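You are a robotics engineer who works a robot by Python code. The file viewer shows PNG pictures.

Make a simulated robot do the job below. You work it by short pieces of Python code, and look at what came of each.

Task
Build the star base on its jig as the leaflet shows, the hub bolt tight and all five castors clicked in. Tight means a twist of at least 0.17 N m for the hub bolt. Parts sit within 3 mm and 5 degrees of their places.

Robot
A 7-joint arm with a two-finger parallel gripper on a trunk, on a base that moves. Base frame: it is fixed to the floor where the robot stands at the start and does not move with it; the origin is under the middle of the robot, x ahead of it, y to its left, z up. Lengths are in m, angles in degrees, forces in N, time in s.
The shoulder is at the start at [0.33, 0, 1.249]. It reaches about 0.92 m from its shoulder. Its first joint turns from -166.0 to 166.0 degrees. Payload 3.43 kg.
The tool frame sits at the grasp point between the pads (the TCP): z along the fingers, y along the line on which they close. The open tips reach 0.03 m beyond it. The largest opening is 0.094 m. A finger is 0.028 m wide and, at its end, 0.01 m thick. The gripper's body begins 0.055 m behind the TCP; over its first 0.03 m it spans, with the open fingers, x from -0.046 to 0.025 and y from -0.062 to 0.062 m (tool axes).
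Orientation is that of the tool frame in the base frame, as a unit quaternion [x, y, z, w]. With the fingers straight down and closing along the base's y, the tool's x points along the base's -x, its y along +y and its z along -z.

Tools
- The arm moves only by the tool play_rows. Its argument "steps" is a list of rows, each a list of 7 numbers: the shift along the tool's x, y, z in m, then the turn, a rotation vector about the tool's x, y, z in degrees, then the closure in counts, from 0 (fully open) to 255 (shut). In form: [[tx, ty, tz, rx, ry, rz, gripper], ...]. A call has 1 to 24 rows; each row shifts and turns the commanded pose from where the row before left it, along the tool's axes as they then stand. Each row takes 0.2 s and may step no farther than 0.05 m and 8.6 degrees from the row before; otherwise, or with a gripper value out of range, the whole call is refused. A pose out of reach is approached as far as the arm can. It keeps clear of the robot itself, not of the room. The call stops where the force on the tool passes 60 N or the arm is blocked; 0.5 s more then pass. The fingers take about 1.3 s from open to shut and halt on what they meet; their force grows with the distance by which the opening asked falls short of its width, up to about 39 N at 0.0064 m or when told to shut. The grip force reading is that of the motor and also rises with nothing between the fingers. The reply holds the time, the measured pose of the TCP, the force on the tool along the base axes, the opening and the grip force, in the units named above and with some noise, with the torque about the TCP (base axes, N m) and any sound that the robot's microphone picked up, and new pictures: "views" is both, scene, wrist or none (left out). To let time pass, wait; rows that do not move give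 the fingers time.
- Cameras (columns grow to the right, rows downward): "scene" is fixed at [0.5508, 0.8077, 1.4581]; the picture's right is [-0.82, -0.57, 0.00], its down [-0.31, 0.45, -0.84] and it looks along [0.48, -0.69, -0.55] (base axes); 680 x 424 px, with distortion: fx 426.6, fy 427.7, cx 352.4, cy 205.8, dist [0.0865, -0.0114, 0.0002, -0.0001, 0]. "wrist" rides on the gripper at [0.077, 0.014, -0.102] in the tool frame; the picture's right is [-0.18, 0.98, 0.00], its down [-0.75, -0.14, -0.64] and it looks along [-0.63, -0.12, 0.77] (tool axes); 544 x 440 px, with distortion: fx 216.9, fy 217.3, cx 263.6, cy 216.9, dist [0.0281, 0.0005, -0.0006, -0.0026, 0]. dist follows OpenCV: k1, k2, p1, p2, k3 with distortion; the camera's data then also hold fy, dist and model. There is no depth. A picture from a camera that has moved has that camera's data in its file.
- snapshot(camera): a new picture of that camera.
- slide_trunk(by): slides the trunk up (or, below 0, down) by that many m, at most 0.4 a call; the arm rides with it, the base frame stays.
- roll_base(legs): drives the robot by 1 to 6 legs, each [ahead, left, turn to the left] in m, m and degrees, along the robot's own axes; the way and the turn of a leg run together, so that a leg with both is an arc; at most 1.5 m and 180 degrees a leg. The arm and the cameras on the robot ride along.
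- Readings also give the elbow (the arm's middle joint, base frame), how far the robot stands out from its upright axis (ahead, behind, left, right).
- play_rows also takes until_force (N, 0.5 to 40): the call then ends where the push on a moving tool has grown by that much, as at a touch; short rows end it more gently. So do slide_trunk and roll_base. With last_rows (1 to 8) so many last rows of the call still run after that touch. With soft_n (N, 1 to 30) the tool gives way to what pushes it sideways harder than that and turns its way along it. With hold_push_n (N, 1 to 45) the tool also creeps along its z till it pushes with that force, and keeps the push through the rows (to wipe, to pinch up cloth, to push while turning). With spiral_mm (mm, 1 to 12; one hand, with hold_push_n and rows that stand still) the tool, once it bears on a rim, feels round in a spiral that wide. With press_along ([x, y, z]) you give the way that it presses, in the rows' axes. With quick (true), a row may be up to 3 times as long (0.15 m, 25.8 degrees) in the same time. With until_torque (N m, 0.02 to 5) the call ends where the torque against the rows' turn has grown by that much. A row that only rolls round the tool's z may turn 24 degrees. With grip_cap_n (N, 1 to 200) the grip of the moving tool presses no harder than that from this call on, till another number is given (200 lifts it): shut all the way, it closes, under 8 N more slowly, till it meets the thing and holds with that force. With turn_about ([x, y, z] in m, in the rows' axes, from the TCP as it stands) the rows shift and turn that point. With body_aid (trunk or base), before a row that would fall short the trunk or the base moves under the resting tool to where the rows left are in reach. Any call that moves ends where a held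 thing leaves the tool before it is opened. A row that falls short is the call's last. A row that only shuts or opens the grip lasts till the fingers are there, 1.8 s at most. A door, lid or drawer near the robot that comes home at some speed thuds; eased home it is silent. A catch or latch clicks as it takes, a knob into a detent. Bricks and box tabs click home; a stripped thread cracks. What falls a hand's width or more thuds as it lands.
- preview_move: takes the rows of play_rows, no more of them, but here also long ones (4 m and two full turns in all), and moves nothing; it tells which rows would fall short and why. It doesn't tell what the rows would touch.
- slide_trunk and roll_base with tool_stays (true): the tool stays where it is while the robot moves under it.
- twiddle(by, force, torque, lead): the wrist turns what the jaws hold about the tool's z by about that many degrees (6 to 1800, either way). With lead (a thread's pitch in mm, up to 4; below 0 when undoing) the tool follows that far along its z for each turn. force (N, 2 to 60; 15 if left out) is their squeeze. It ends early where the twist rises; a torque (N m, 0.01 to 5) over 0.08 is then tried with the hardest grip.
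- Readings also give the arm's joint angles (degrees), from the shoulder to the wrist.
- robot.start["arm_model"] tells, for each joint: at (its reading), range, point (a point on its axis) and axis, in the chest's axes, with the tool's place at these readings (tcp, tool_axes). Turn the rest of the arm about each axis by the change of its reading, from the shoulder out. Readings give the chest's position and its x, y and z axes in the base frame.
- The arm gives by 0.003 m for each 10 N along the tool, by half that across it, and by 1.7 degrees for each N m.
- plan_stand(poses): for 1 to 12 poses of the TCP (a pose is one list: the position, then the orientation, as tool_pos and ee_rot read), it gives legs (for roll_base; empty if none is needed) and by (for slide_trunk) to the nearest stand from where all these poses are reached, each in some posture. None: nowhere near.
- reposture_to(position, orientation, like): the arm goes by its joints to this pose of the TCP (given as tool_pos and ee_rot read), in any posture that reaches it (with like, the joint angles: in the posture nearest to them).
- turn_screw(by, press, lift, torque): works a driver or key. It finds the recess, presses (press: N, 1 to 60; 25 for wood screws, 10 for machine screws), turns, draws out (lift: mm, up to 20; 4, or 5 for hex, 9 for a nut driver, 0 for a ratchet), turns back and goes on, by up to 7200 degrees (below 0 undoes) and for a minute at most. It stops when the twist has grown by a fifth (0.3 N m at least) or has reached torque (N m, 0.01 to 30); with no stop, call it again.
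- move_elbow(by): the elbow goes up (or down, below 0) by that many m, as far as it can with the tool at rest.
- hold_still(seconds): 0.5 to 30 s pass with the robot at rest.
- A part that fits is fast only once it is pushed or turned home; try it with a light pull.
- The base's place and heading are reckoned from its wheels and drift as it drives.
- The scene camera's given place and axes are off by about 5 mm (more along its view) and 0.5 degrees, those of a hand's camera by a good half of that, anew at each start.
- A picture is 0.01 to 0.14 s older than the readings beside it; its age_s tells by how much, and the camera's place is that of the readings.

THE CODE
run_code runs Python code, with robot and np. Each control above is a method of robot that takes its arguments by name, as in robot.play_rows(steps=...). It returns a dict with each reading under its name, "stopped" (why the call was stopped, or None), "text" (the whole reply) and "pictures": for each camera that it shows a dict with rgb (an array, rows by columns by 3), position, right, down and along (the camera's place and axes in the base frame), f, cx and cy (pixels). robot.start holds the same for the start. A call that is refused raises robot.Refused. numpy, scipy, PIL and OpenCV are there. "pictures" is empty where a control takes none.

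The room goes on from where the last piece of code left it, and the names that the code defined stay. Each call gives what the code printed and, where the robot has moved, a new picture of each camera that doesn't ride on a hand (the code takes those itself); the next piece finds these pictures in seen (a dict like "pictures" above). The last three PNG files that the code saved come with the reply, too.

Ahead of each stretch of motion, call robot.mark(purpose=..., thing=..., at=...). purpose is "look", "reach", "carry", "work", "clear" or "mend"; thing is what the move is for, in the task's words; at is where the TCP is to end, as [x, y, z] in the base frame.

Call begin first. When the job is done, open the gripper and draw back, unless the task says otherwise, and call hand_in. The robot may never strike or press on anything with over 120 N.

Request:
begin()

```text
The code runs in /workdir/runs/start0.
clock: 0.0
tool_pos: [0.6719, -0.2275, 1.1419]
ee_rot: [0.001, 1.0, 0.0, 0.0]
force: [0.1, 0.5, -0.4]
torque: [-0.03, -0.03, 0.02]
finger_gap: 0.094
finger_force: 0.1
joint angles: [89.1, 98.8, -81.7, 108.0, -79.0, 95.1, -159.9]
elbow: [0.3736, -0.366, 1.3106]
trunk travel left (down, up): [-0.444, 0.166]
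robot x, y, heading: [0.0008, 0.0002, -0.3]
stands out: [0.735, 0.45, 0.347, 0.436]
chest position: [0.3299, 0.0, 1.2486]
chest axes: [[1.0, 0.0, -0.0002], [0.0, 1.0, 0.0001], [0.0002, -0.0001, 1.0]]
at 0 s; pictures: scene
```

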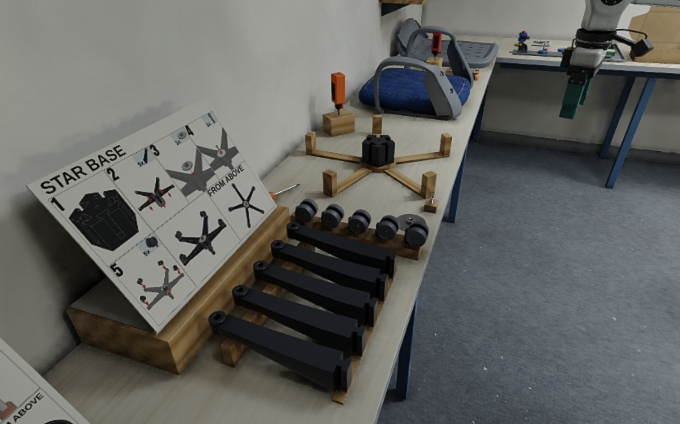

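```python
from PIL import Image
import cv2, json
s=robot.start
print({k:v for k,v in s.items() if k not in('pictures','text')})
r=robot.snapshot(camera='scene'); P=r['pictures']['scene']
print({k:v for k,v in P.items() if k!='rgb'})
def crop(P,x0,y0,x1,y1,k,name):
    a=P['rgb'] if isinstance(P,dict) else P
    im=Image.fromarray(np.asarray(a).astype(np.uint8)).crop((x0,y0,x1,y1)).resize((int((x1-x0)*k),int((y1-y0)*k)),Image.LANCZOS); im.save(name)
crop(P,20,90,290,340,4,'a.png')
crop(P,260,60,470,270,5,'b.png')
r=robot.snapshot(camera='wrist'); W=r['pictures']['wrist']
print({k:v for k,v in W.items() if k!='rgb'})
crop(W,0,0,544,440,2,'c.png')
```

```text
{'stopped': None, 'clock': 0.0, 'tool_pos': [0.6719, -0.2275, 1.1419], 'ee_rot': [0.001, 1.0, 0.0, 0.0], 'force': [0.1, 0.5, -0.4], 'torque': [-0.03, -0.03, 0.02], 'finger_gap': 0.094, 'finger_force': 0.1, 'joint angles': [89.1, 98.8, -81.7, 108.0, -79.0, 95.1, -159.9], 'elbow': [0.3736, -0.366, 1.3106], 'trunk travel left (down, up)': [-0.444, 0.166], 'robot x, y, heading': [0.0008, 0.0002, -0.3], 'stands out': [0.735, 0.45, 0.347, 0.436], 'chest position': [0.3299, 0.0, 1.2486], 'chest axes': [[1.0, 0.0, -0.0002], [0.0, 1.0, 0.0001], [0.0002, -0.0001, 1.0]], 'arm_model': {'at': [89.1, 98.79, -81.68, 108.03, -79.04, 95.07, -159.95], 'range': [[-164.0, 164.0], [-66.0, 124.0], [-147.0, 147.0], [2.0, 147.0], [-164.0, 164.0], [-115.0, 115.0], [-172.0, 172.0]], 'point': [[-0.0002, 0.0001, 0.1003], [-0.0002, 0.0001, 0.0003], [0.0015, -0.1099, 0.0173], [0.0427, -0.3651, 0.0623], [0.1532, -0.3639, 0.0788], [0.3404, -0.2268, 0.0987], [0.3404, -0.2268, 0.0287]], 'axis': [[0.0002, -0.0001, -1.0], [-0.9999, -0.0157, -0.0002], [0.0155, -0.9881, 0.1528], [-0.1473, 0.1489, 0.9778], [0.9356, 0.3416, 0.0889], [-0.3429, 0.9394, -0.0003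], [0.0006, 0.0, -1.0]], 'slides': [False, False, False, False, False, False, False], 'tcp': [0.3405, -0.2268, -0.1063], 'tool_axes': [[-1.0, 0.0, -0.0006], [0.0, 1.0, 0.0], [0.0006, 0.0, -1.0]]}}
{'position': array([0.5508, 0.8077, 1.4581]), 'right': array([-0.8239, -0.5667,  0.    ]), 'down': array([-0.309 ,  0.4492, -0.8383]), 'along': array([ 0.4751, -0.6907, -0.5452]), 'f': 426.6, 'cx': 352.4, 'cy': 205.8, 'fy': 427.7, 'dist': array([ 0.0865, -0.0114,  0.0002, -0.0001,  0.    ]), 'model': 'radial', 'age_s': 0.104}
{'position': array([ 0.5934, -0.2113,  1.2435]), 'right': array([0.1836, 0.983 , 0.0015]), 'down': array([ 0.754 , -0.1417,  0.6413]), 'along': array([ 0.6307, -0.1166, -0.7672]), 'f': 216.9, 'cx': 263.6, 'cy': 216.9, 'fy': 217.3, 'dist': array([ 0.0281,  0.0005, -0.0006, -0.0026,  0.    ]), 'model': 'radial', 'age_s': 0.047}
at 0 s; pictures: a.png, b.png, c.png
```

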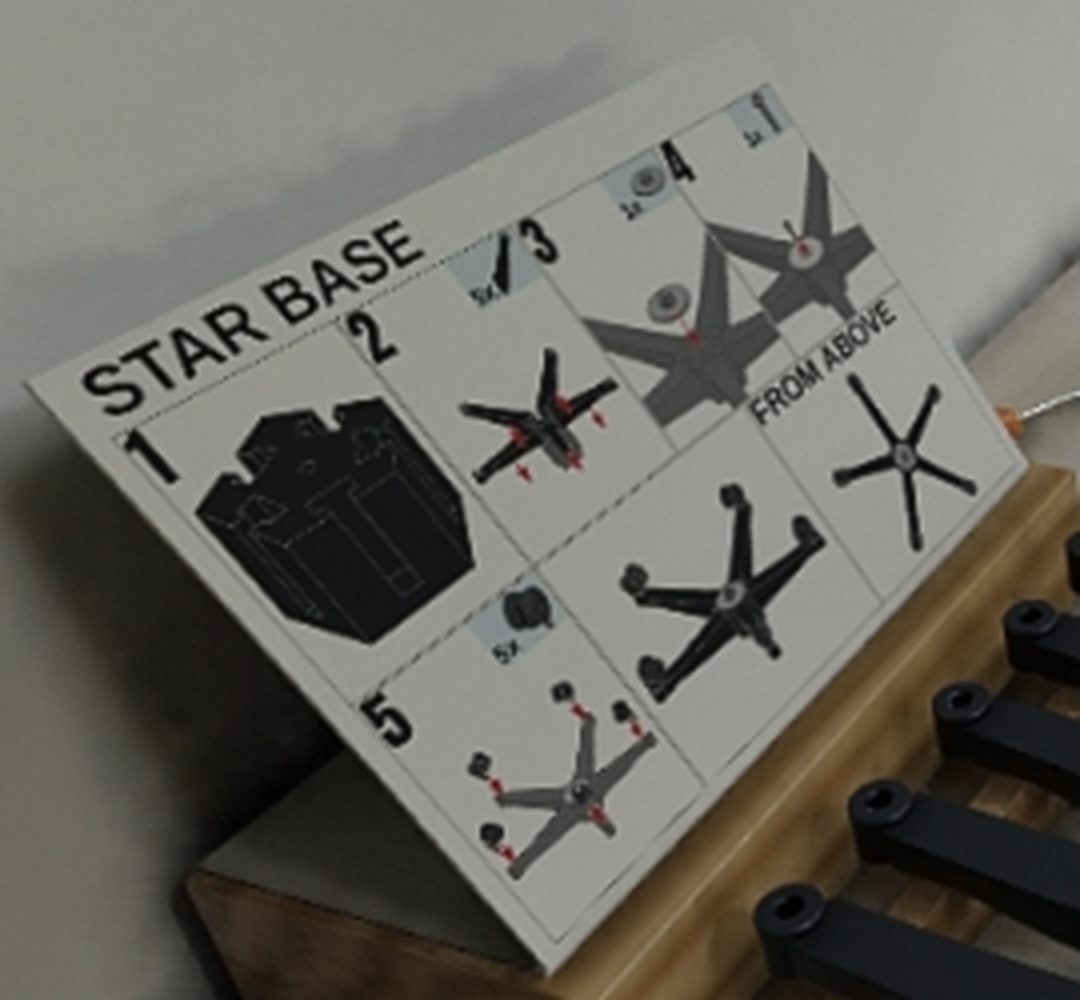

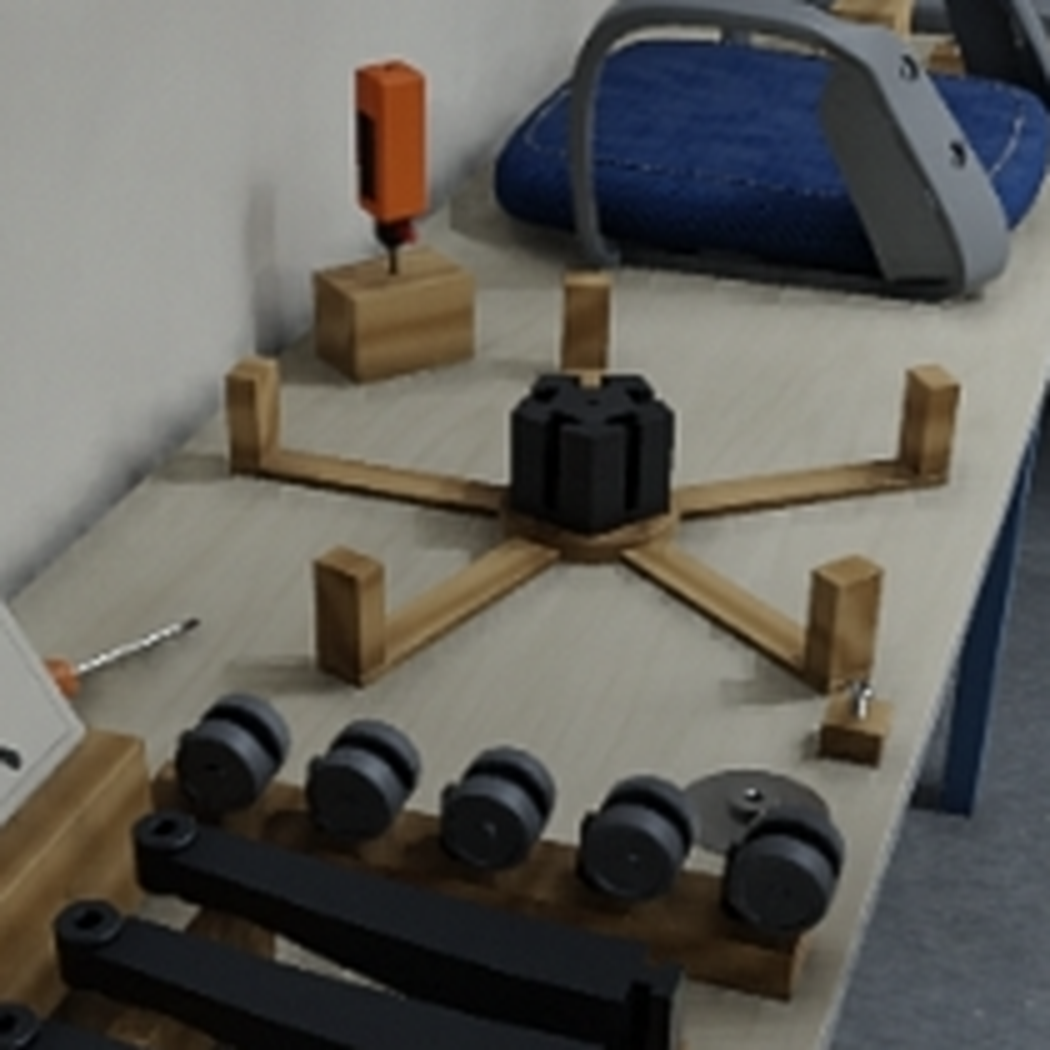

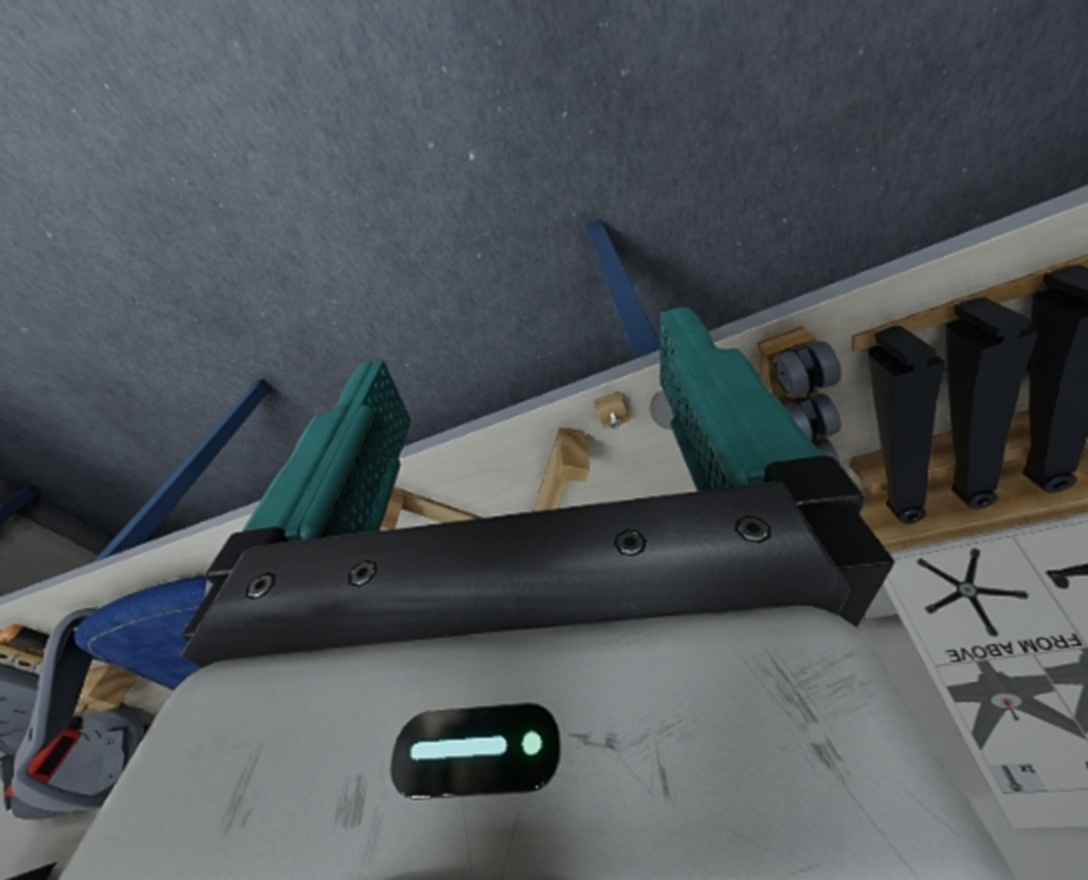

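```python
from scipy.spatial.transform import Rotation as Rot
def Kd(P):
    return np.array([[P['f'],0,P['cx']],[0,P['fy'],P['cy']],[0,0,1.]]),np.array(P['dist'],float)
def RM(P):
    M=np.array([P['right'],P['down'],P['along']],float).T
    u,_,vt=np.linalg.svd(M); return u@vt
def ray(P,u,v):
    K,d=Kd(P); n=cv2.undistortPoints(np.array([[[u,v]]],float),K,d)[0,0]
    w=RM(P)@np.array([n[0],n[1],1]); return np.array(P['position'],float),w/np.linalg.norm(w)
def onz(P,u,v,z):
    o,w=ray(P,u,v); return o+w*(z-o[2])/w[2]
def proj(P,X):
    X=np.atleast_2d(np.array(X,float)); K,d=Kd(P)
    c=(X-P['position'])@RM(P)
    return cv2.projectPoints(c,np.zeros(3),np.zeros(3),K,d)[0][:,0]
def tri(*obs):
    A=np.zeros((3,3));b=np.zeros(3);rs=[]
    for P,u,v in obs:
        o,w=ray(P,u,v);M=np.eye(3)-np.outer(w,w);A+=M;b+=M@o;rs.append((o,M))
    X=np.linalg.solve(A,b)
    return X,[round(float(np.linalg.norm(M@(X-o)))*1000,1) for o,M in rs]
def snap(cam,n=8):
    ps=[robot.snapshot(camera=cam)['pictures'][cam] for i in range(n)]
    P=dict(ps[-1]); P['rgb']=np.mean([p['rgb'].astype(float) for p in ps],0)
    for k in('position','right','down','along'): P[k]=np.mean([p[k] for p in ps],0)
    return P
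from PIL import ImageDraw
def show(P,x0,y0,x1,y1,k,name,g=1.0,pts=None,lines=None,grid=True):
    a=np.clip(np.asarray(P['rgb'],float)/255,0,1)**g*255
    M=np.array([[k,0,(-x0)*k],[0,k,(-y0)*k]],float)  # out = (pix - x0)*k exactly
    b=cv2.warpAffine(a.astype(np.float32),M,(int((x1-x0)*k),int((y1-y0)*k)),flags=cv2.INTER_CUBIC)
    im=Image.fromarray(np.clip(b,0,255).astype(np.uint8)); d=ImageDraw.Draw(im)
    if grid:
        st=10 if k>=5 else (20 if k>=2.5 else 50)
        for x in range(int(np.ceil(x0/st))*st,int(x1),st):
            d.line([((x-x0)*k,0),((x-x0)*k,6)],fill=(255,255,0)); d.text(((x-x0)*k+2,6),str(x),fill=(255,255,0))
        for y in range(int(np.ceil(y0/st))*st,int(y1),st):
            d.line([(0,(y-y0)*k),(6,(y-y0)*k)],fill=(255,255,0)); d.text((8,(y-y0)*k-4),str(y),fill=(255,255,0))
    if pts is not None:
        for u,v in proj(P,pts):
            x,y=(u-x0)*k,(v-y0)*k; d.line([(x-4,y),(x+4,y)],fill=(255,0,0)); d.line([(x,y-4),(x,y+4)],fill=(255,0,0))
    if lines is not None:
        for L in lines:
            q=(proj(P,L)-[x0,y0])*k; d.line([tuple(t) for t in q],fill=(0,255,0))
    im.save(name)
np.set_printoptions(precision=4,suppress=True)
S0=snap('scene',16); W0=snap('wrist',16)
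show(S0,195,190,440,415,4.5,'a.png',0.6)
show(S0,345,120,415,185,15,'b.png',0.5)
show(W0,260,100,544,290,4,'c.png',0.6)
print(robot.snapshot(camera='scene')['text'])
```

```text
taken
at 0 s; pictures: a.png, b.png, c.png
```

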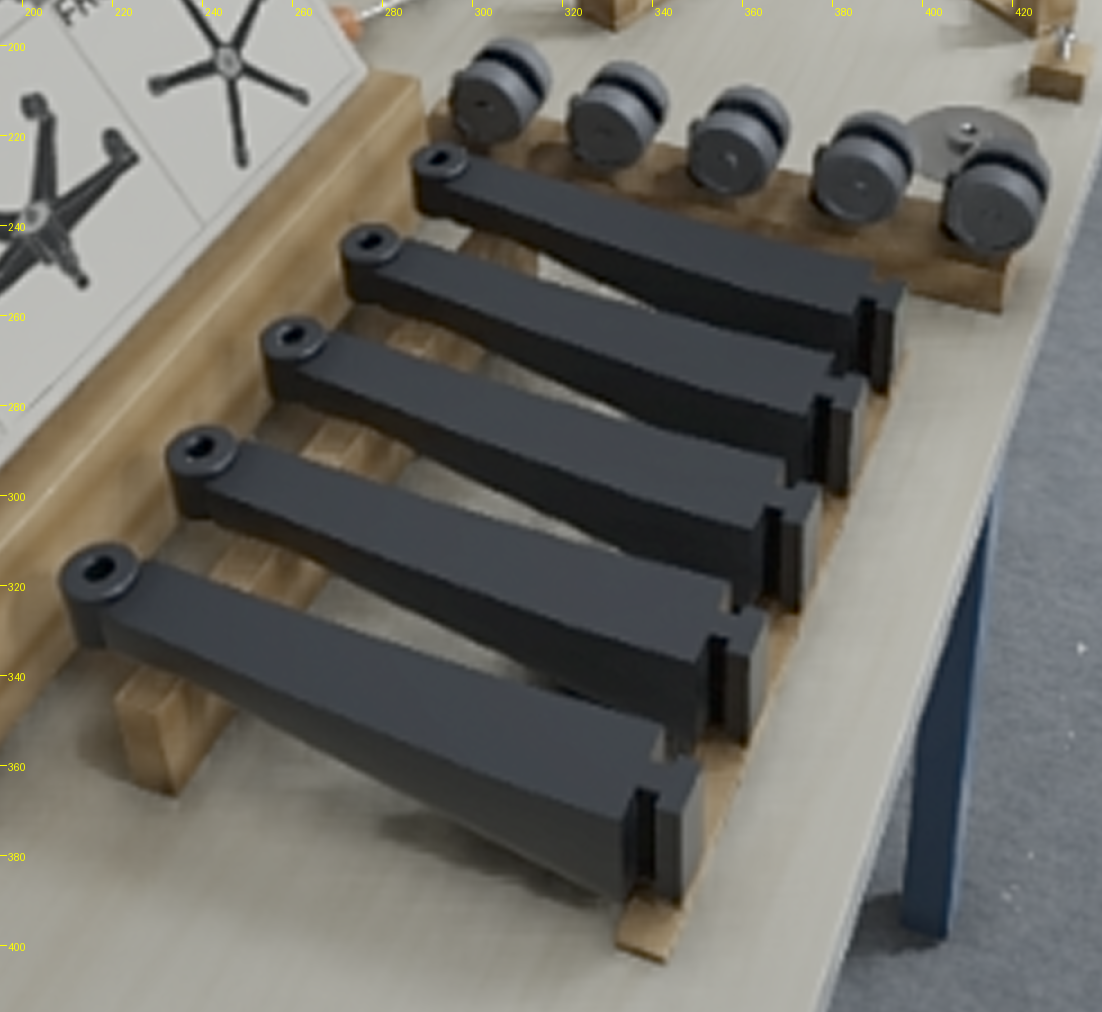

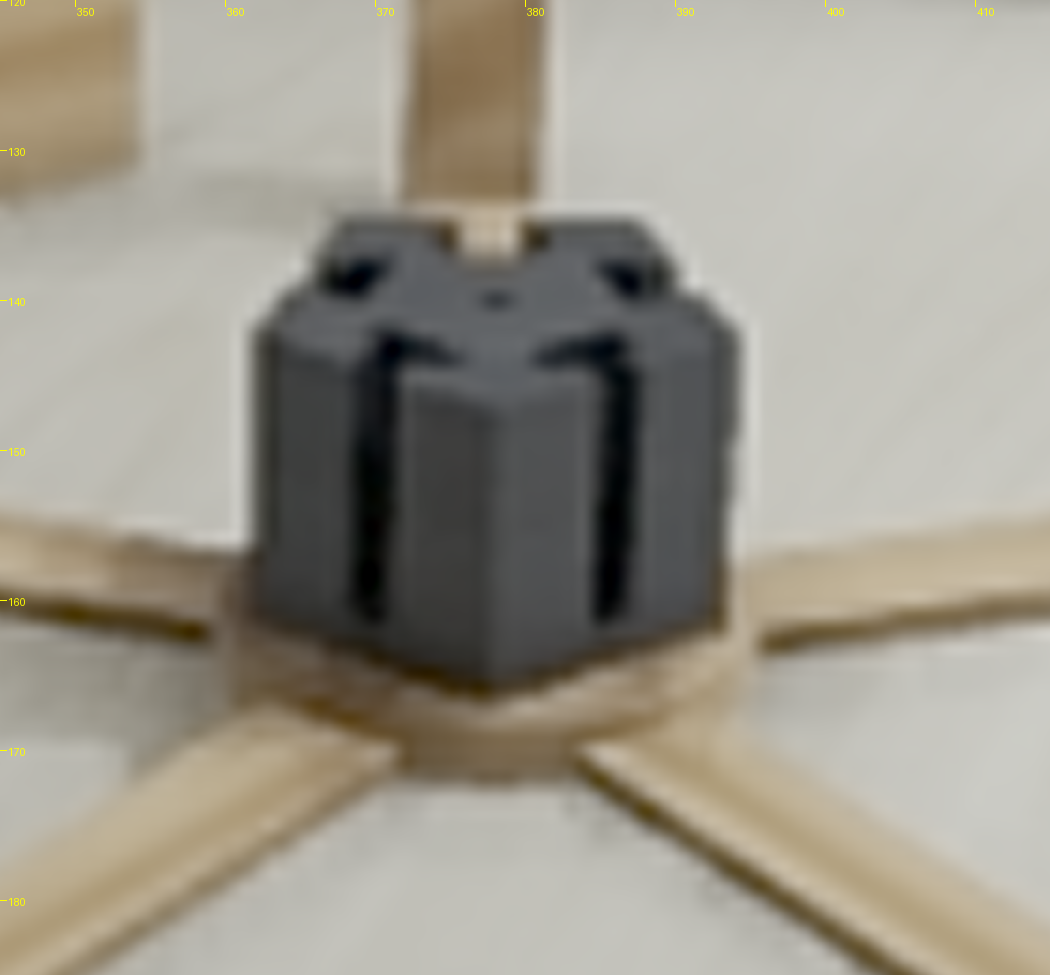

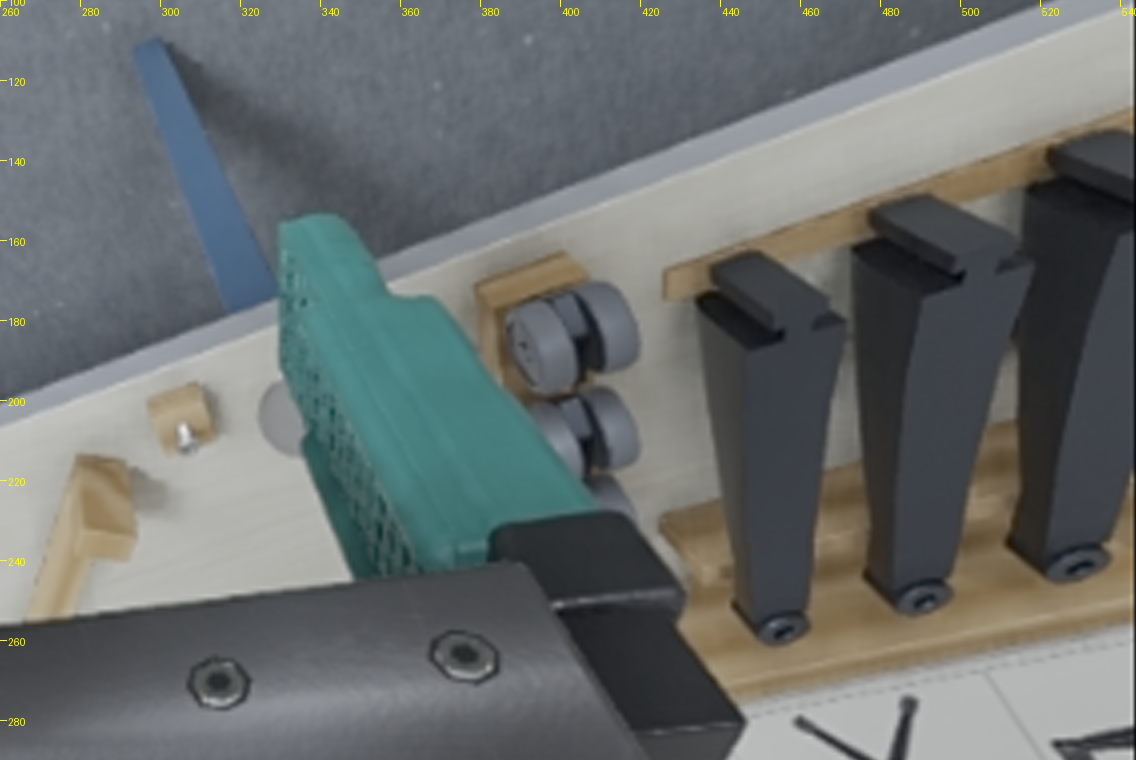

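```python
for a,b in [((292.8,225.3),(455.75,257)),((277.4,243.6),(491.25,249.5)),((260.1,264.4),(529.25,240.75)),((432.3,197.3),(306.75,211))]:
    print(tri((S0,*a),(W0,*b)))
show(S0,295,60,465,220,6.5,'a.png',0.7)
show(S0,390,165,450,265,10,'b.png',0.6)
show(W0,430,250,544,420,6,'c.png',0.8)
```

```text
(array([1.136 , 0.2066, 0.8645]), [0.6, 0.6])
(array([1.1174, 0.2796, 0.8655]), [0.3, 0.3])
(array([1.099 , 0.3515, 0.865 ]), [0.5, 0.5])
(array([ 0.9458, -0.1664,  0.818 ]), [1.2, 1.2])
at 0 s; pictures: a.png, b.png, c.png
```

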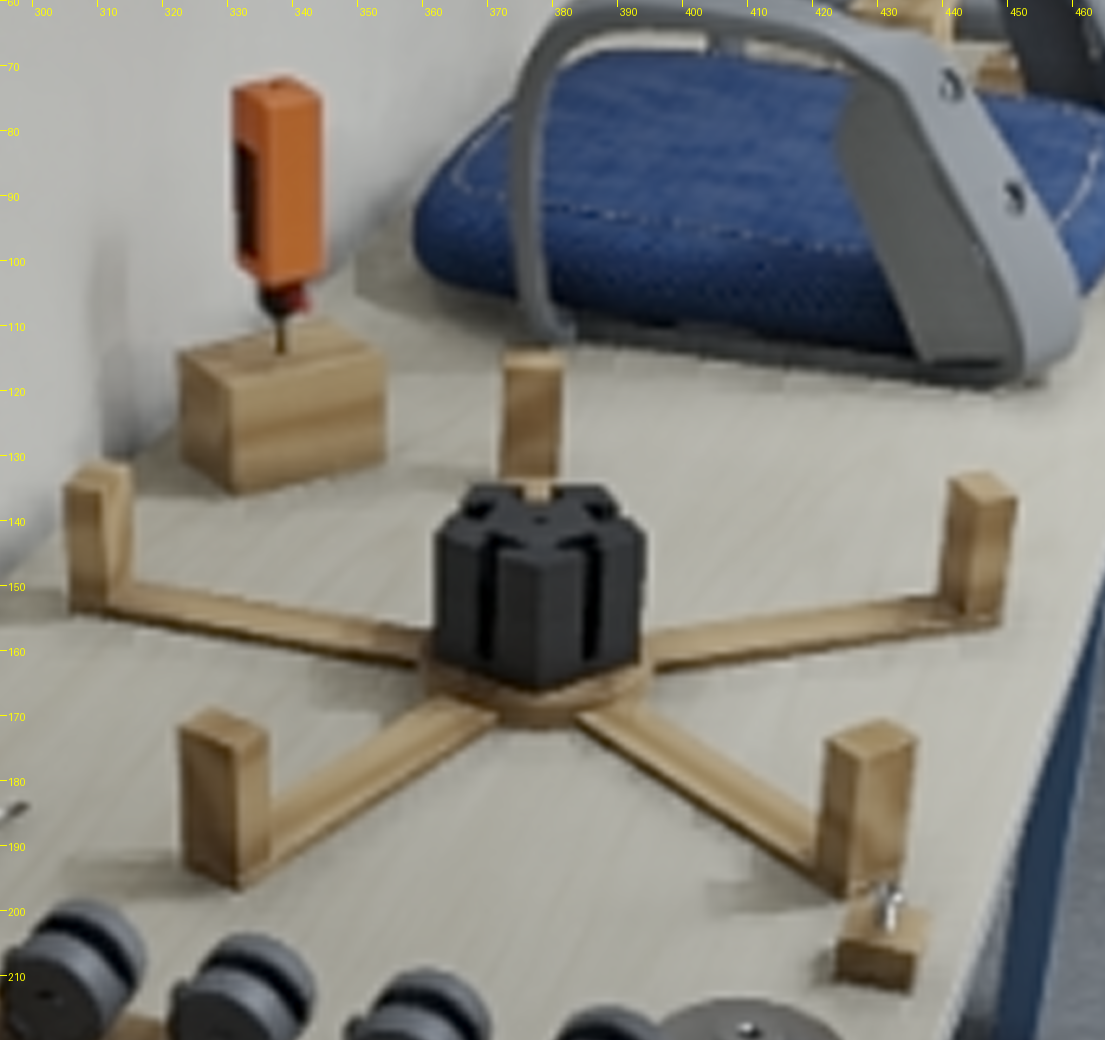

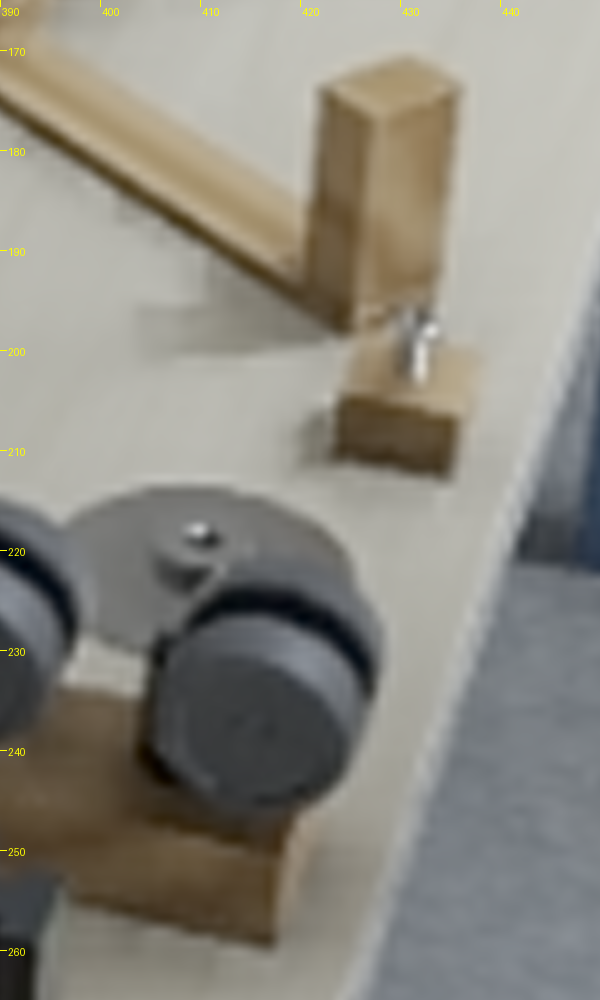

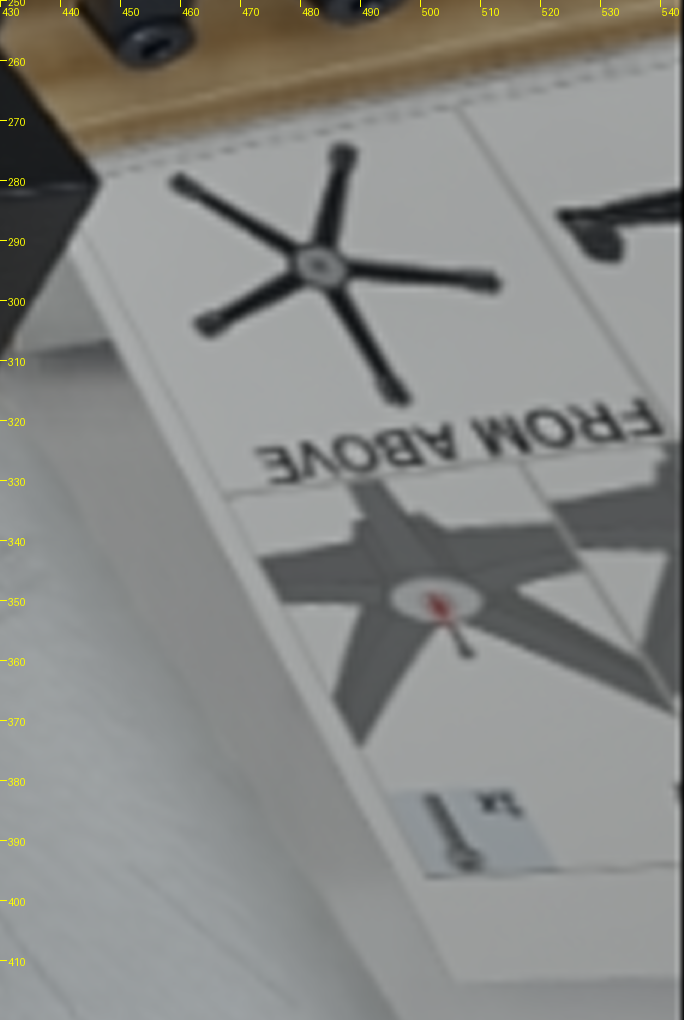

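```python
print(tri((S0,417.5,259.3),(W0,401.5,163)))
print(tri((S0,435,212.5),(W0,308.7,195.3)))
def topview(P,z,x0,x1,y0,y1,res,name,g=0.6,lines=None,pts=None,step=0.05):
    # picture up = +x, left = +y
    nx=int((x1-x0)/res);ny=int((y1-y0)/res)
    X,Y=np.meshgrid(x1-np.arange(nx)*res,y1-np.arange(ny)*res,indexing='ij')
    Q=np.stack([X.ravel(),Y.ravel(),np.full(X.size,z)],1)
    c=(Q-P['position'])@RM(P);K,d=Kd(P)
    x=c[:,0]/c[:,2];y=c[:,1]/c[:,2];r2=x*x+y*y;f=1+d[0]*r2+d[1]*r2**2
    u=K[0,0]*(x*f+2*d[2]*x*y+d[3]*(r2+2*x*x))+K[0,2];v=K[1,1]*(y*f+d[2]*(r2+2*y*y)+2*d[3]*x*y)+K[1,2]
    u[(c[:,2]<0)|(r2>4)]=-9
    a=(np.clip(np.asarray(P['rgb'],float)/255,0,1)**g*255).astype(np.float32)
    b=cv2.remap(a,u.reshape(nx,ny).astype(np.float32),v.reshape(nx,ny).astype(np.float32),cv2.INTER_CUBIC)
    im=Image.fromarray(np.clip(b,0,255).astype(np.uint8));D=ImageDraw.Draw(im)
    for xx in np.arange(np.ceil(x0/step)*step,x1,step):
        t=(x1-xx)/res;D.line([(0,t),(8,t)],fill=(255,255,0));D.text((9,t-5),'%.3f'%xx,fill=(255,255,0))
    for yy in np.arange(np.ceil(y0/step)*step,y1,step):
        t=(y1-yy)/res;D.line([(t,0),(t,8)],fill=(255,255,0));D.text((t-12,9),'%.3f'%yy,fill=(255,255,0))
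    if lines is not None:
        for L in lines: D.line([((y1-p[1])/res,(x1-p[0])/res) for p in L],fill=(0,255,0))
    if pts is not None:
        for p in pts:
            x,y=(y1-p[1])/res,(x1-p[0])/res;D.line([(x-4,y),(x+4,y)],fill=(255,0,0)); D.line([(x,y-4),(x,y+4)],fill=(255,0,0))
    im.save(name)
topview(S0,0.78,0.6,1.7,-0.9,0.7,0.0013,'a.png',step=0.1)
topview(S0,0.863,0.75,1.2,0.08,0.56,0.0005,'b.png')
for z in (0.85,0.86,0.87,0.88): print(z,onz(S0,378.1,139.9,z))
print(onz(S0,377.5,162,0.79))
```

```text
(array([0.8744, 0.0577, 0.7819]), [0.3, 0.3])
(array([ 0.9271, -0.1544,  0.7797]), [1.7, 1.7])
0.85 [ 1.2418 -0.3518  0.85  ]
0.86 [ 1.2304 -0.3327  0.86  ]
0.87 [ 1.219  -0.3136  0.87  ]
0.88 [ 1.2077 -0.2946  0.88  ]
[ 1.2172 -0.3119  0.79  ]
at 0 s; pictures: a.png, b.png
```

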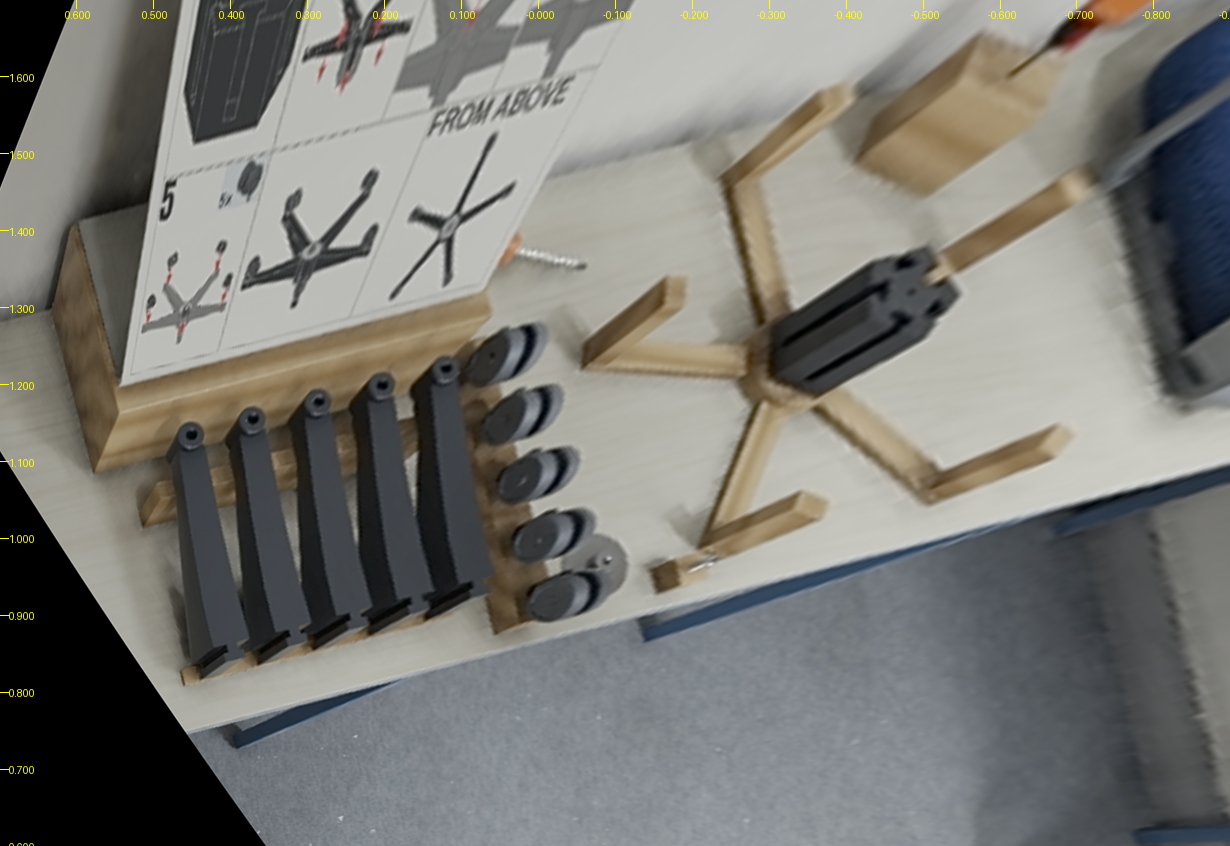

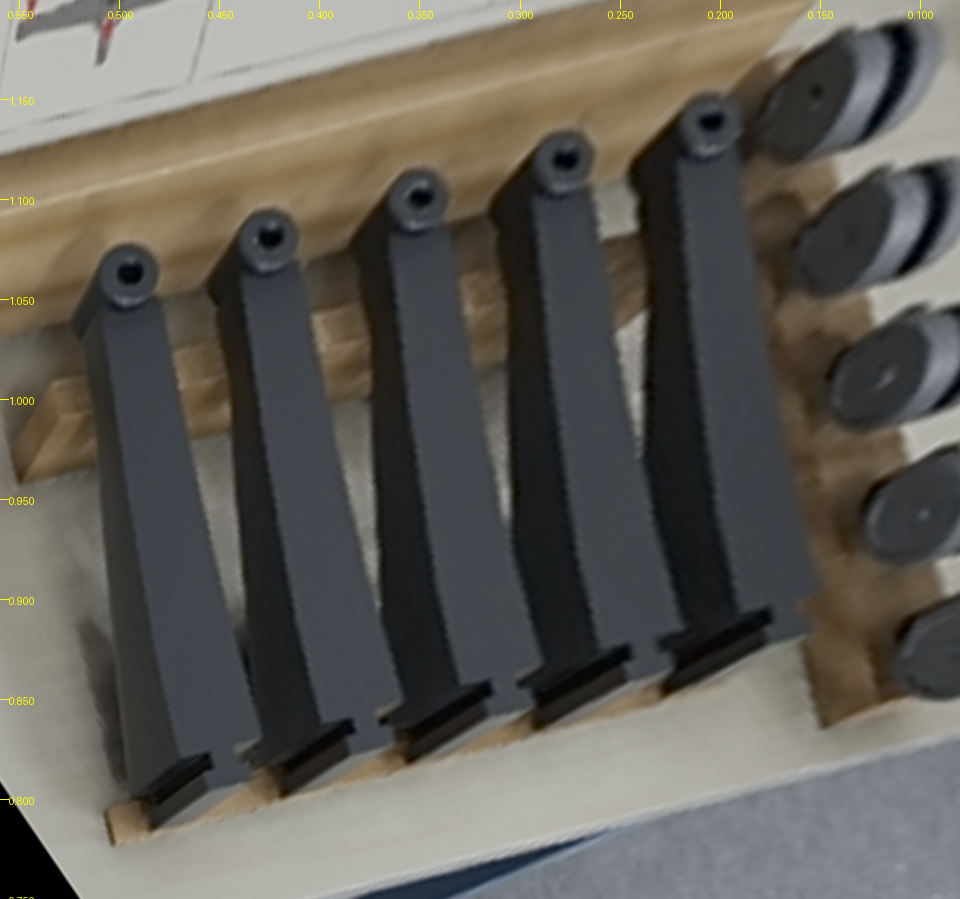

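```python
AM=robot.start['arm_model']
from scipy.optimize import least_squares
def fk(q,full=False):
    R=np.eye(3);t=np.zeros(3);pts=[]
    for i in range(7):
        a=np.array(AM['axis'][i]);a=a/np.linalg.norm(a);p=np.array(AM['point'][i])
        pts.append(R@p+t)
        Ri=Rot.from_rotvec(a*np.radians(q[i]-AM['at'][i])).as_matrix()
        t=t+R@(p-Ri@p);R=R@Ri
    out=(R@np.array(AM['tcp'])+t,R@np.array(AM['tool_axes']).T)
    return out+(pts,) if full else out
def Rdown(yaw): return Rot.from_euler('z',yaw,degrees=True).as_matrix()@np.diag([-1.,1,-1])
lo,hi=np.array(AM['range']).T
def ik(p,R,q0,free7=True):
    def f(q):
        a,b,pts=fk(q,True)
        return np.r_[(a-p)*1000,Rot.from_matrix(b@R.T).as_rotvec()*300,(pts[3][2]-0.0)*5]
    l=lo.copy();h=hi.copy()
    if free7:l[6]=-500;h[6]=500
    s=least_squares(f,np.clip(q0,l+1e-3,h-1e-3),bounds=(l,h));return s.x,np.linalg.norm(s.fun[:6])
TH=14.3
U=np.array([np.cos(np.radians(TH)),np.sin(np.radians(TH)),0]);V=np.array([-U[1],U[0],0]);Z=np.array([0,0,1.])
def uv(u,v,z=0): return U*u+V*v+Z*z
def touv(p): return np.array([p@U,p@V,p[2]])
def dirv(a): return np.array([np.cos(np.radians(a)),np.sin(np.radians(a)),0])
for n,(u,v) in dict(e1=(372,415),e2=(438,228),e3=(463,150)).items(): print(n,touv(onz(S0,u,v,0.78)))
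posts=[(310,133),(329.3,171.7),(428.8,173.5),(446,135),(377,114.7)]
for z in(0.86,0.865,0.87):
    pp=np.array([onz(S0,*p,z) for p in posts]);c=pp.mean(0)
    print(z,c,[ (round(np.linalg.norm(p-c),3),round(np.degrees(np.arctan2(*(p-c)[[1,0]])),1)) for p in pp])
print('table legs',touv(onz(W0,298,111,0)),touv(onz(W0,132,191,0)),touv(onz(S0,401,398,0)))
print('driver',touv(onz(S0,338.3,114,0.84)))
q0=np.array(AM['at'])
sh=uv(0.70,-0.38,1.2)
hub=np.array([1.218,-0.313,0.87])
for v in(-0.08,0.217): print('pick',ik(uv(0.955,v,0.84)-sh,Rdown(TH),q0))
for k in(0,1,2,-2,-1): print('place',k,ik(hub+0.085*dirv(TH+72*k)-sh,Rdown(TH+72*k),q0))
def pose(p,R): return list(map(float,p))+list(map(float,Rot.from_matrix(R).as_quat()))
print(robot.plan_stand(poses=[pose(uv(0.955,v,0.84),Rdown(TH)) for v in(-0.08,0.217)]+[pose(hub+0.085*dirv(TH+72*k),Rdown(TH+72*k)) for k in range(5)])['text'])
print(robot.plan_stand(poses=[pose(hub+0.3*dirv(TH+72*k)+Z*0.06,Rdown(TH+72*k)) for k in range(5)])['text'])
```

```text
e1 [0.8457 0.248  0.78  ]
e2 [ 0.8397 -0.3088  0.78  ]
e3 [ 0.846  -0.8164  0.78  ]
0.86 [ 1.2172 -0.3095  0.86  ] [(np.float64(0.246), np.float64(14.7)), (np.float64(0.248), np.float64(86.7)), (np.float64(0.249), np.float64(158.1)), (np.float64(0.245), np.float64(-130.2)), (np.float64(0.255), np.float64(-57.6))]
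0.865 [ 1.2116 -0.3002  0.865 ] [(np.float64(0.244), np.float64(14.7)), (np.float64(0.246), np.float64(86.7)), (np.float64(0.247), np.float64(158.1)), (np.float64(0.243), np.float64(-130.2)), (np.float64(0.253), np.float64(-57.6))]
0.87 [ 1.206  -0.2908  0.87  ] [(np.float64(0.242), np.float64(14.7)), (np.float64(0.244), np.float64(86.7)), (np.float64(0.244), np.float64(158.1)), (np.float64(0.241), np.float64(-130.2)), (np.float64(0.251), np.float64(-57.6))]
table legs [ 0.8834 -0.3152  0.    ] [ 0.8904 -1.4909  0.    ] [ 0.8949 -0.3082  0.    ]
driver [ 1.3428 -0.8475  0.84  ]
pick (array([ -14.217 ,   92.6768, -117.9197,  107.3874,  -96.1555,   62.587 ,
        -71.8656]), np.float64(1.040900520570377e-12))
pick (array([ -64.6763,   93.4304, -147.    ,   42.2598,  -39.4803,   58.7475,
       -104.267 ]), np.float64(0.00037111522801644604))
place 0 (array([  49.1002,   92.3509, -114.3614,   77.9809,  -82.1195,   66.7709,
       -167.5574]), np.float64(4.1452788810887975e-13))
place 1 (array([  51.5842,   92.1482, -112.1762,   97.4525,  -90.7224,   67.7445,
       -220.7188]), np.float64(4.567497240927552e-13))
place 2 (array([  66.6551,   92.1793, -112.492 ,  112.6349,  -96.9115,   68.4495,
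       -291.4443]), np.float64(1.5736085111850839e-12))
place -2 (array([  74.2229,   92.1438, -112.1013,  101.6854,  -92.4403,   67.9403,
        -22.788 ]), np.float64(3.1702410435445897e-13))
place -1 (array([  61.0338,   92.3067, -113.8702,   80.5844,  -83.3907,   66.9135,
       -104.5965]), np.float64(2.716680981142247e-13))
legs: [[0.45, -0.075, 0.0]]
by: -0.1
legs: [[0.675, -0.3, 0.0]]
by: 0.1
at 0 s; pictures: scene
```

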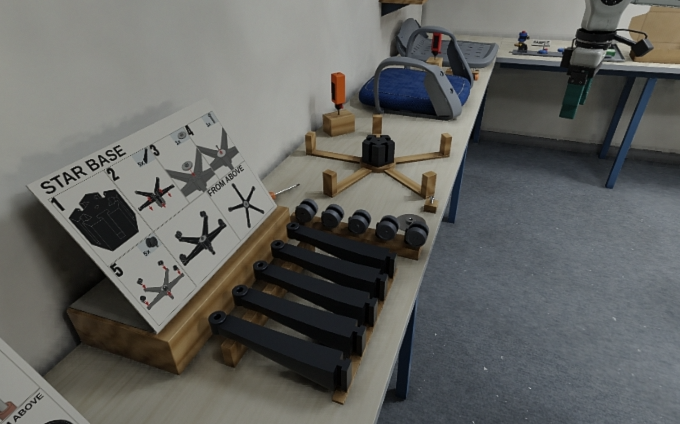

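```python
b=uv(0.37,-0.38)
th=np.radians(TH+0.3)
# arc leg: body-frame way for a constant twist
d=Rot.from_euler('z',0.3,degrees=True).apply(b)[:2]
A=np.array([[np.sin(th),-(1-np.cos(th))],[1-np.cos(th),np.sin(th)]])/th
leg=np.linalg.solve(A,d);print(b,leg)
robot.mark(purpose='reach',thing='legs of the star base',at=list(map(float,uv(1.042,-0.607,1.142))))
r=robot.roll_base(legs=[[float(leg[0]),float(leg[1]),TH+0.3]]);print(r['text'])
W1=snap('wrist',12);S1=snap('scene',8)
show(W1,0,0,544,440,2,'a.png',0.7)
show(S1,400,0,680,424,2.5,'b.png',0.7)
```

```text
[ 0.4524 -0.2768  0.    ] [ 0.4164 -0.3308]
clock: 3.8
tool_pos: [1.1527, -0.3252, 1.1419]
ee_rot: [-0.121, 0.993, 0.0, 0.0]
force: [0.5, -0.4, -1.0]
torque: [0.02, 0.01, -0.01]
finger_gap: 0.094
finger_force: 0.1
joint angles: [89.1, 98.8, -81.7, 108.0, -79.0, 95.1, -160.0]
elbow: [0.8973, -0.5291, 1.3121]
trunk travel left (down, up): [-0.444, 0.166]
robot x, y, heading: [0.4452, -0.2625, 13.8]
stands out: [0.734, 0.45, 0.321, 0.436]
chest position: [0.7672, -0.1866, 1.2484]
chest axes: [[0.9708, 0.2398, 0.0], [-0.2398, 0.9708, 0.0001], [0.0, -0.0001, 1.0]]
at 4 s; pictures: scene, a.png, b.png
```

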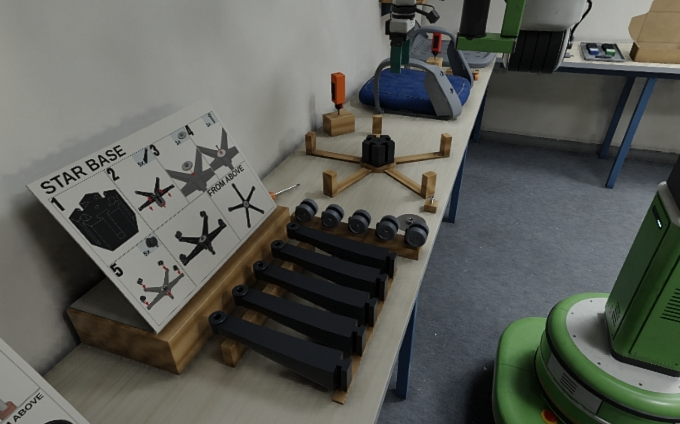

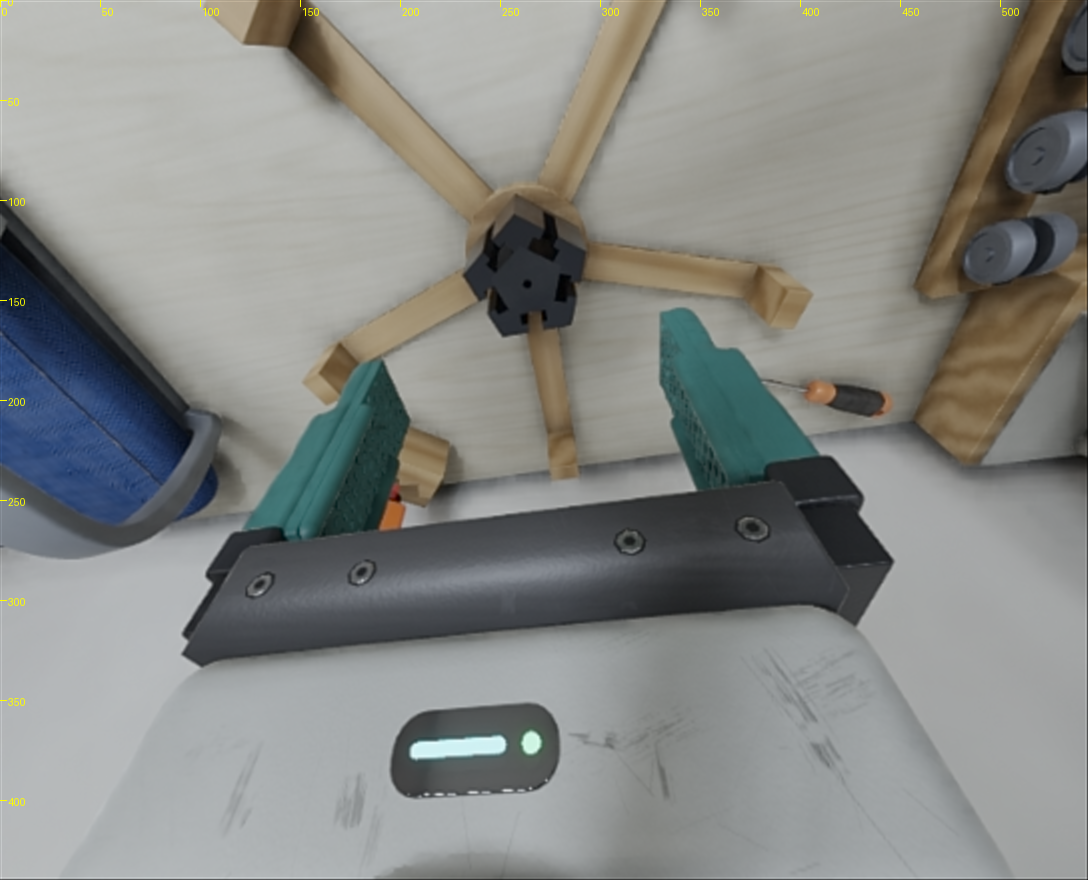

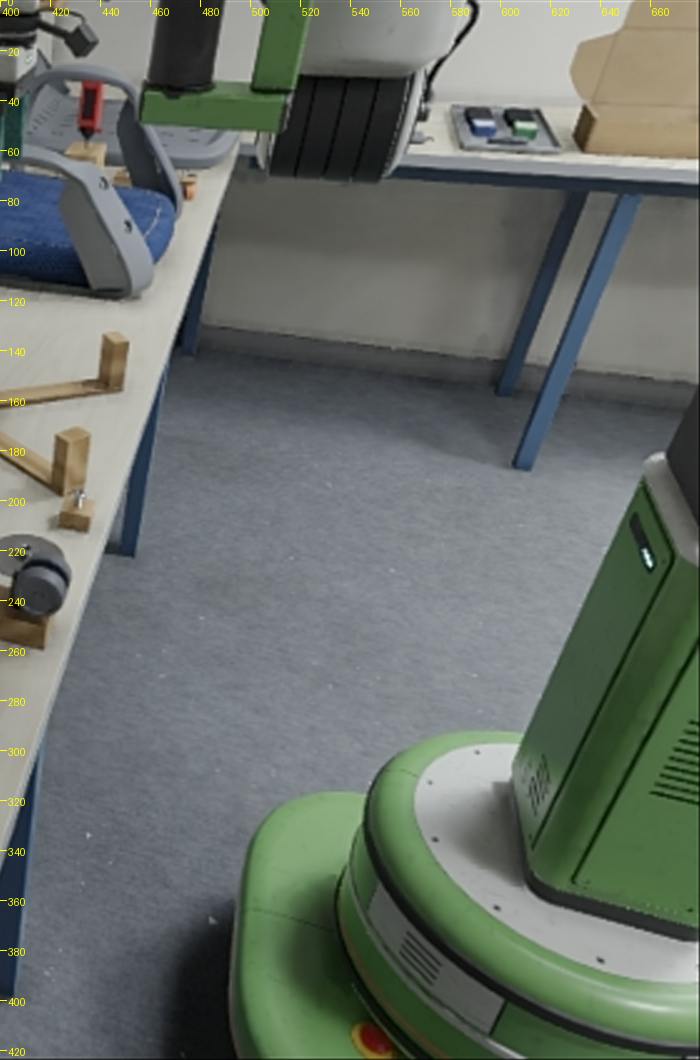

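```python
for z in(0.05,0.1,0.15,0.2): print(z,touv(onz(S1,492,380,z)),touv(onz(S1,530,316,z)))
print(tri((S0,378.1,139.9),(W1,263.7,142.2)))
show(W1,220,85,305,180,11,'a.png',0.5)
X,_=tri((S0,378.1,139.9),(W1,263.7,142.2))
topview(W1,X[2],X[0]-.07,X[0]+.07,X[1]-.07,X[1]+.07,0.00015,'b.png',0.5,step=0.01)
for a,b in[((310,133),(282.3,233.7)),((329.3,171.7),(395.8,154)),]: print(tri((S0,*a),(W1,*b)))
chest=np.array(r['chest position']);CA=np.array(r['chest axes']).T
def ikw(p,R,q0,**k): return ik(CA.T@(p-chest),CA.T@R,q0,**k)
qn=np.array(r['joint angles'])
pre=uv(0.93,-0.08,0.99)
qa,e=ikw(pre,Rdown(TH),qn);print(qa,e)
qf=qa.copy();qf[4]+=180;qf[5]*=-1;qf[6]+=180;print(qf)
for t in np.linspace(0,1,11):
    p,R=fk(qn+(qf-qn)*t);print(touv(CA@p+chest),(CA@R)[:,2])
```

```text
0.05 [ 0.5958 -0.4639  0.05  ] [ 0.4708 -0.8386  0.05  ]
0.1 [ 0.6006 -0.4245  0.1   ] [ 0.4801 -0.7859  0.1   ]
0.15 [ 0.6055 -0.385   0.15  ] [ 0.4894 -0.7331  0.15  ]
0.2 [ 0.6104 -0.3456  0.2   ] [ 0.4987 -0.6804  0.2   ]
(array([ 1.2202, -0.3194,  0.8666]), [2.1, 2.1])
(array([ 1.4603, -0.2583,  0.8509]), [4.7, 4.7])
(array([ 1.2347, -0.0699,  0.8539]), [2.4, 2.4])
[  5.8694  90.9243 -99.5666 116.773  -93.504   81.0483 -69.3327] 1.1349984225897888e-12
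[  5.8694  90.9243 -99.5666 116.773   86.496  -81.0483 110.6673]
[ 1.036  -0.5997  1.1421] [-0.0005  0.0004 -1.    ]
[ 1.0859 -0.4692  1.1635] [-0.0022  0.4053 -0.9142]
[ 1.1151 -0.3523  1.2126] [-0.069   0.7257 -0.6845]
[ 1.1407 -0.2618  1.271 ] [-0.106   0.9134 -0.3929]
[ 1.1745 -0.1956  1.3149] [-0.0543  0.9875 -0.1478]
[ 1.2148 -0.1423  1.3243] [ 0.0751  0.9962 -0.0431]
[ 1.2466 -0.0927  1.2901] [ 0.2128  0.9696 -0.1206]
[ 1.2504 -0.0469  1.2183] [ 0.2778  0.8934 -0.3531]
[ 1.214  -0.0148  1.1279] [ 0.2325  0.7212 -0.6526]
[ 1.1411 -0.009   1.0442] [ 0.1101  0.4171 -0.9022]
[ 1.0509 -0.0343  0.99  ] [ 0.0002  0.     -1.    ]
at 4 s; pictures: a.png, b.png
```

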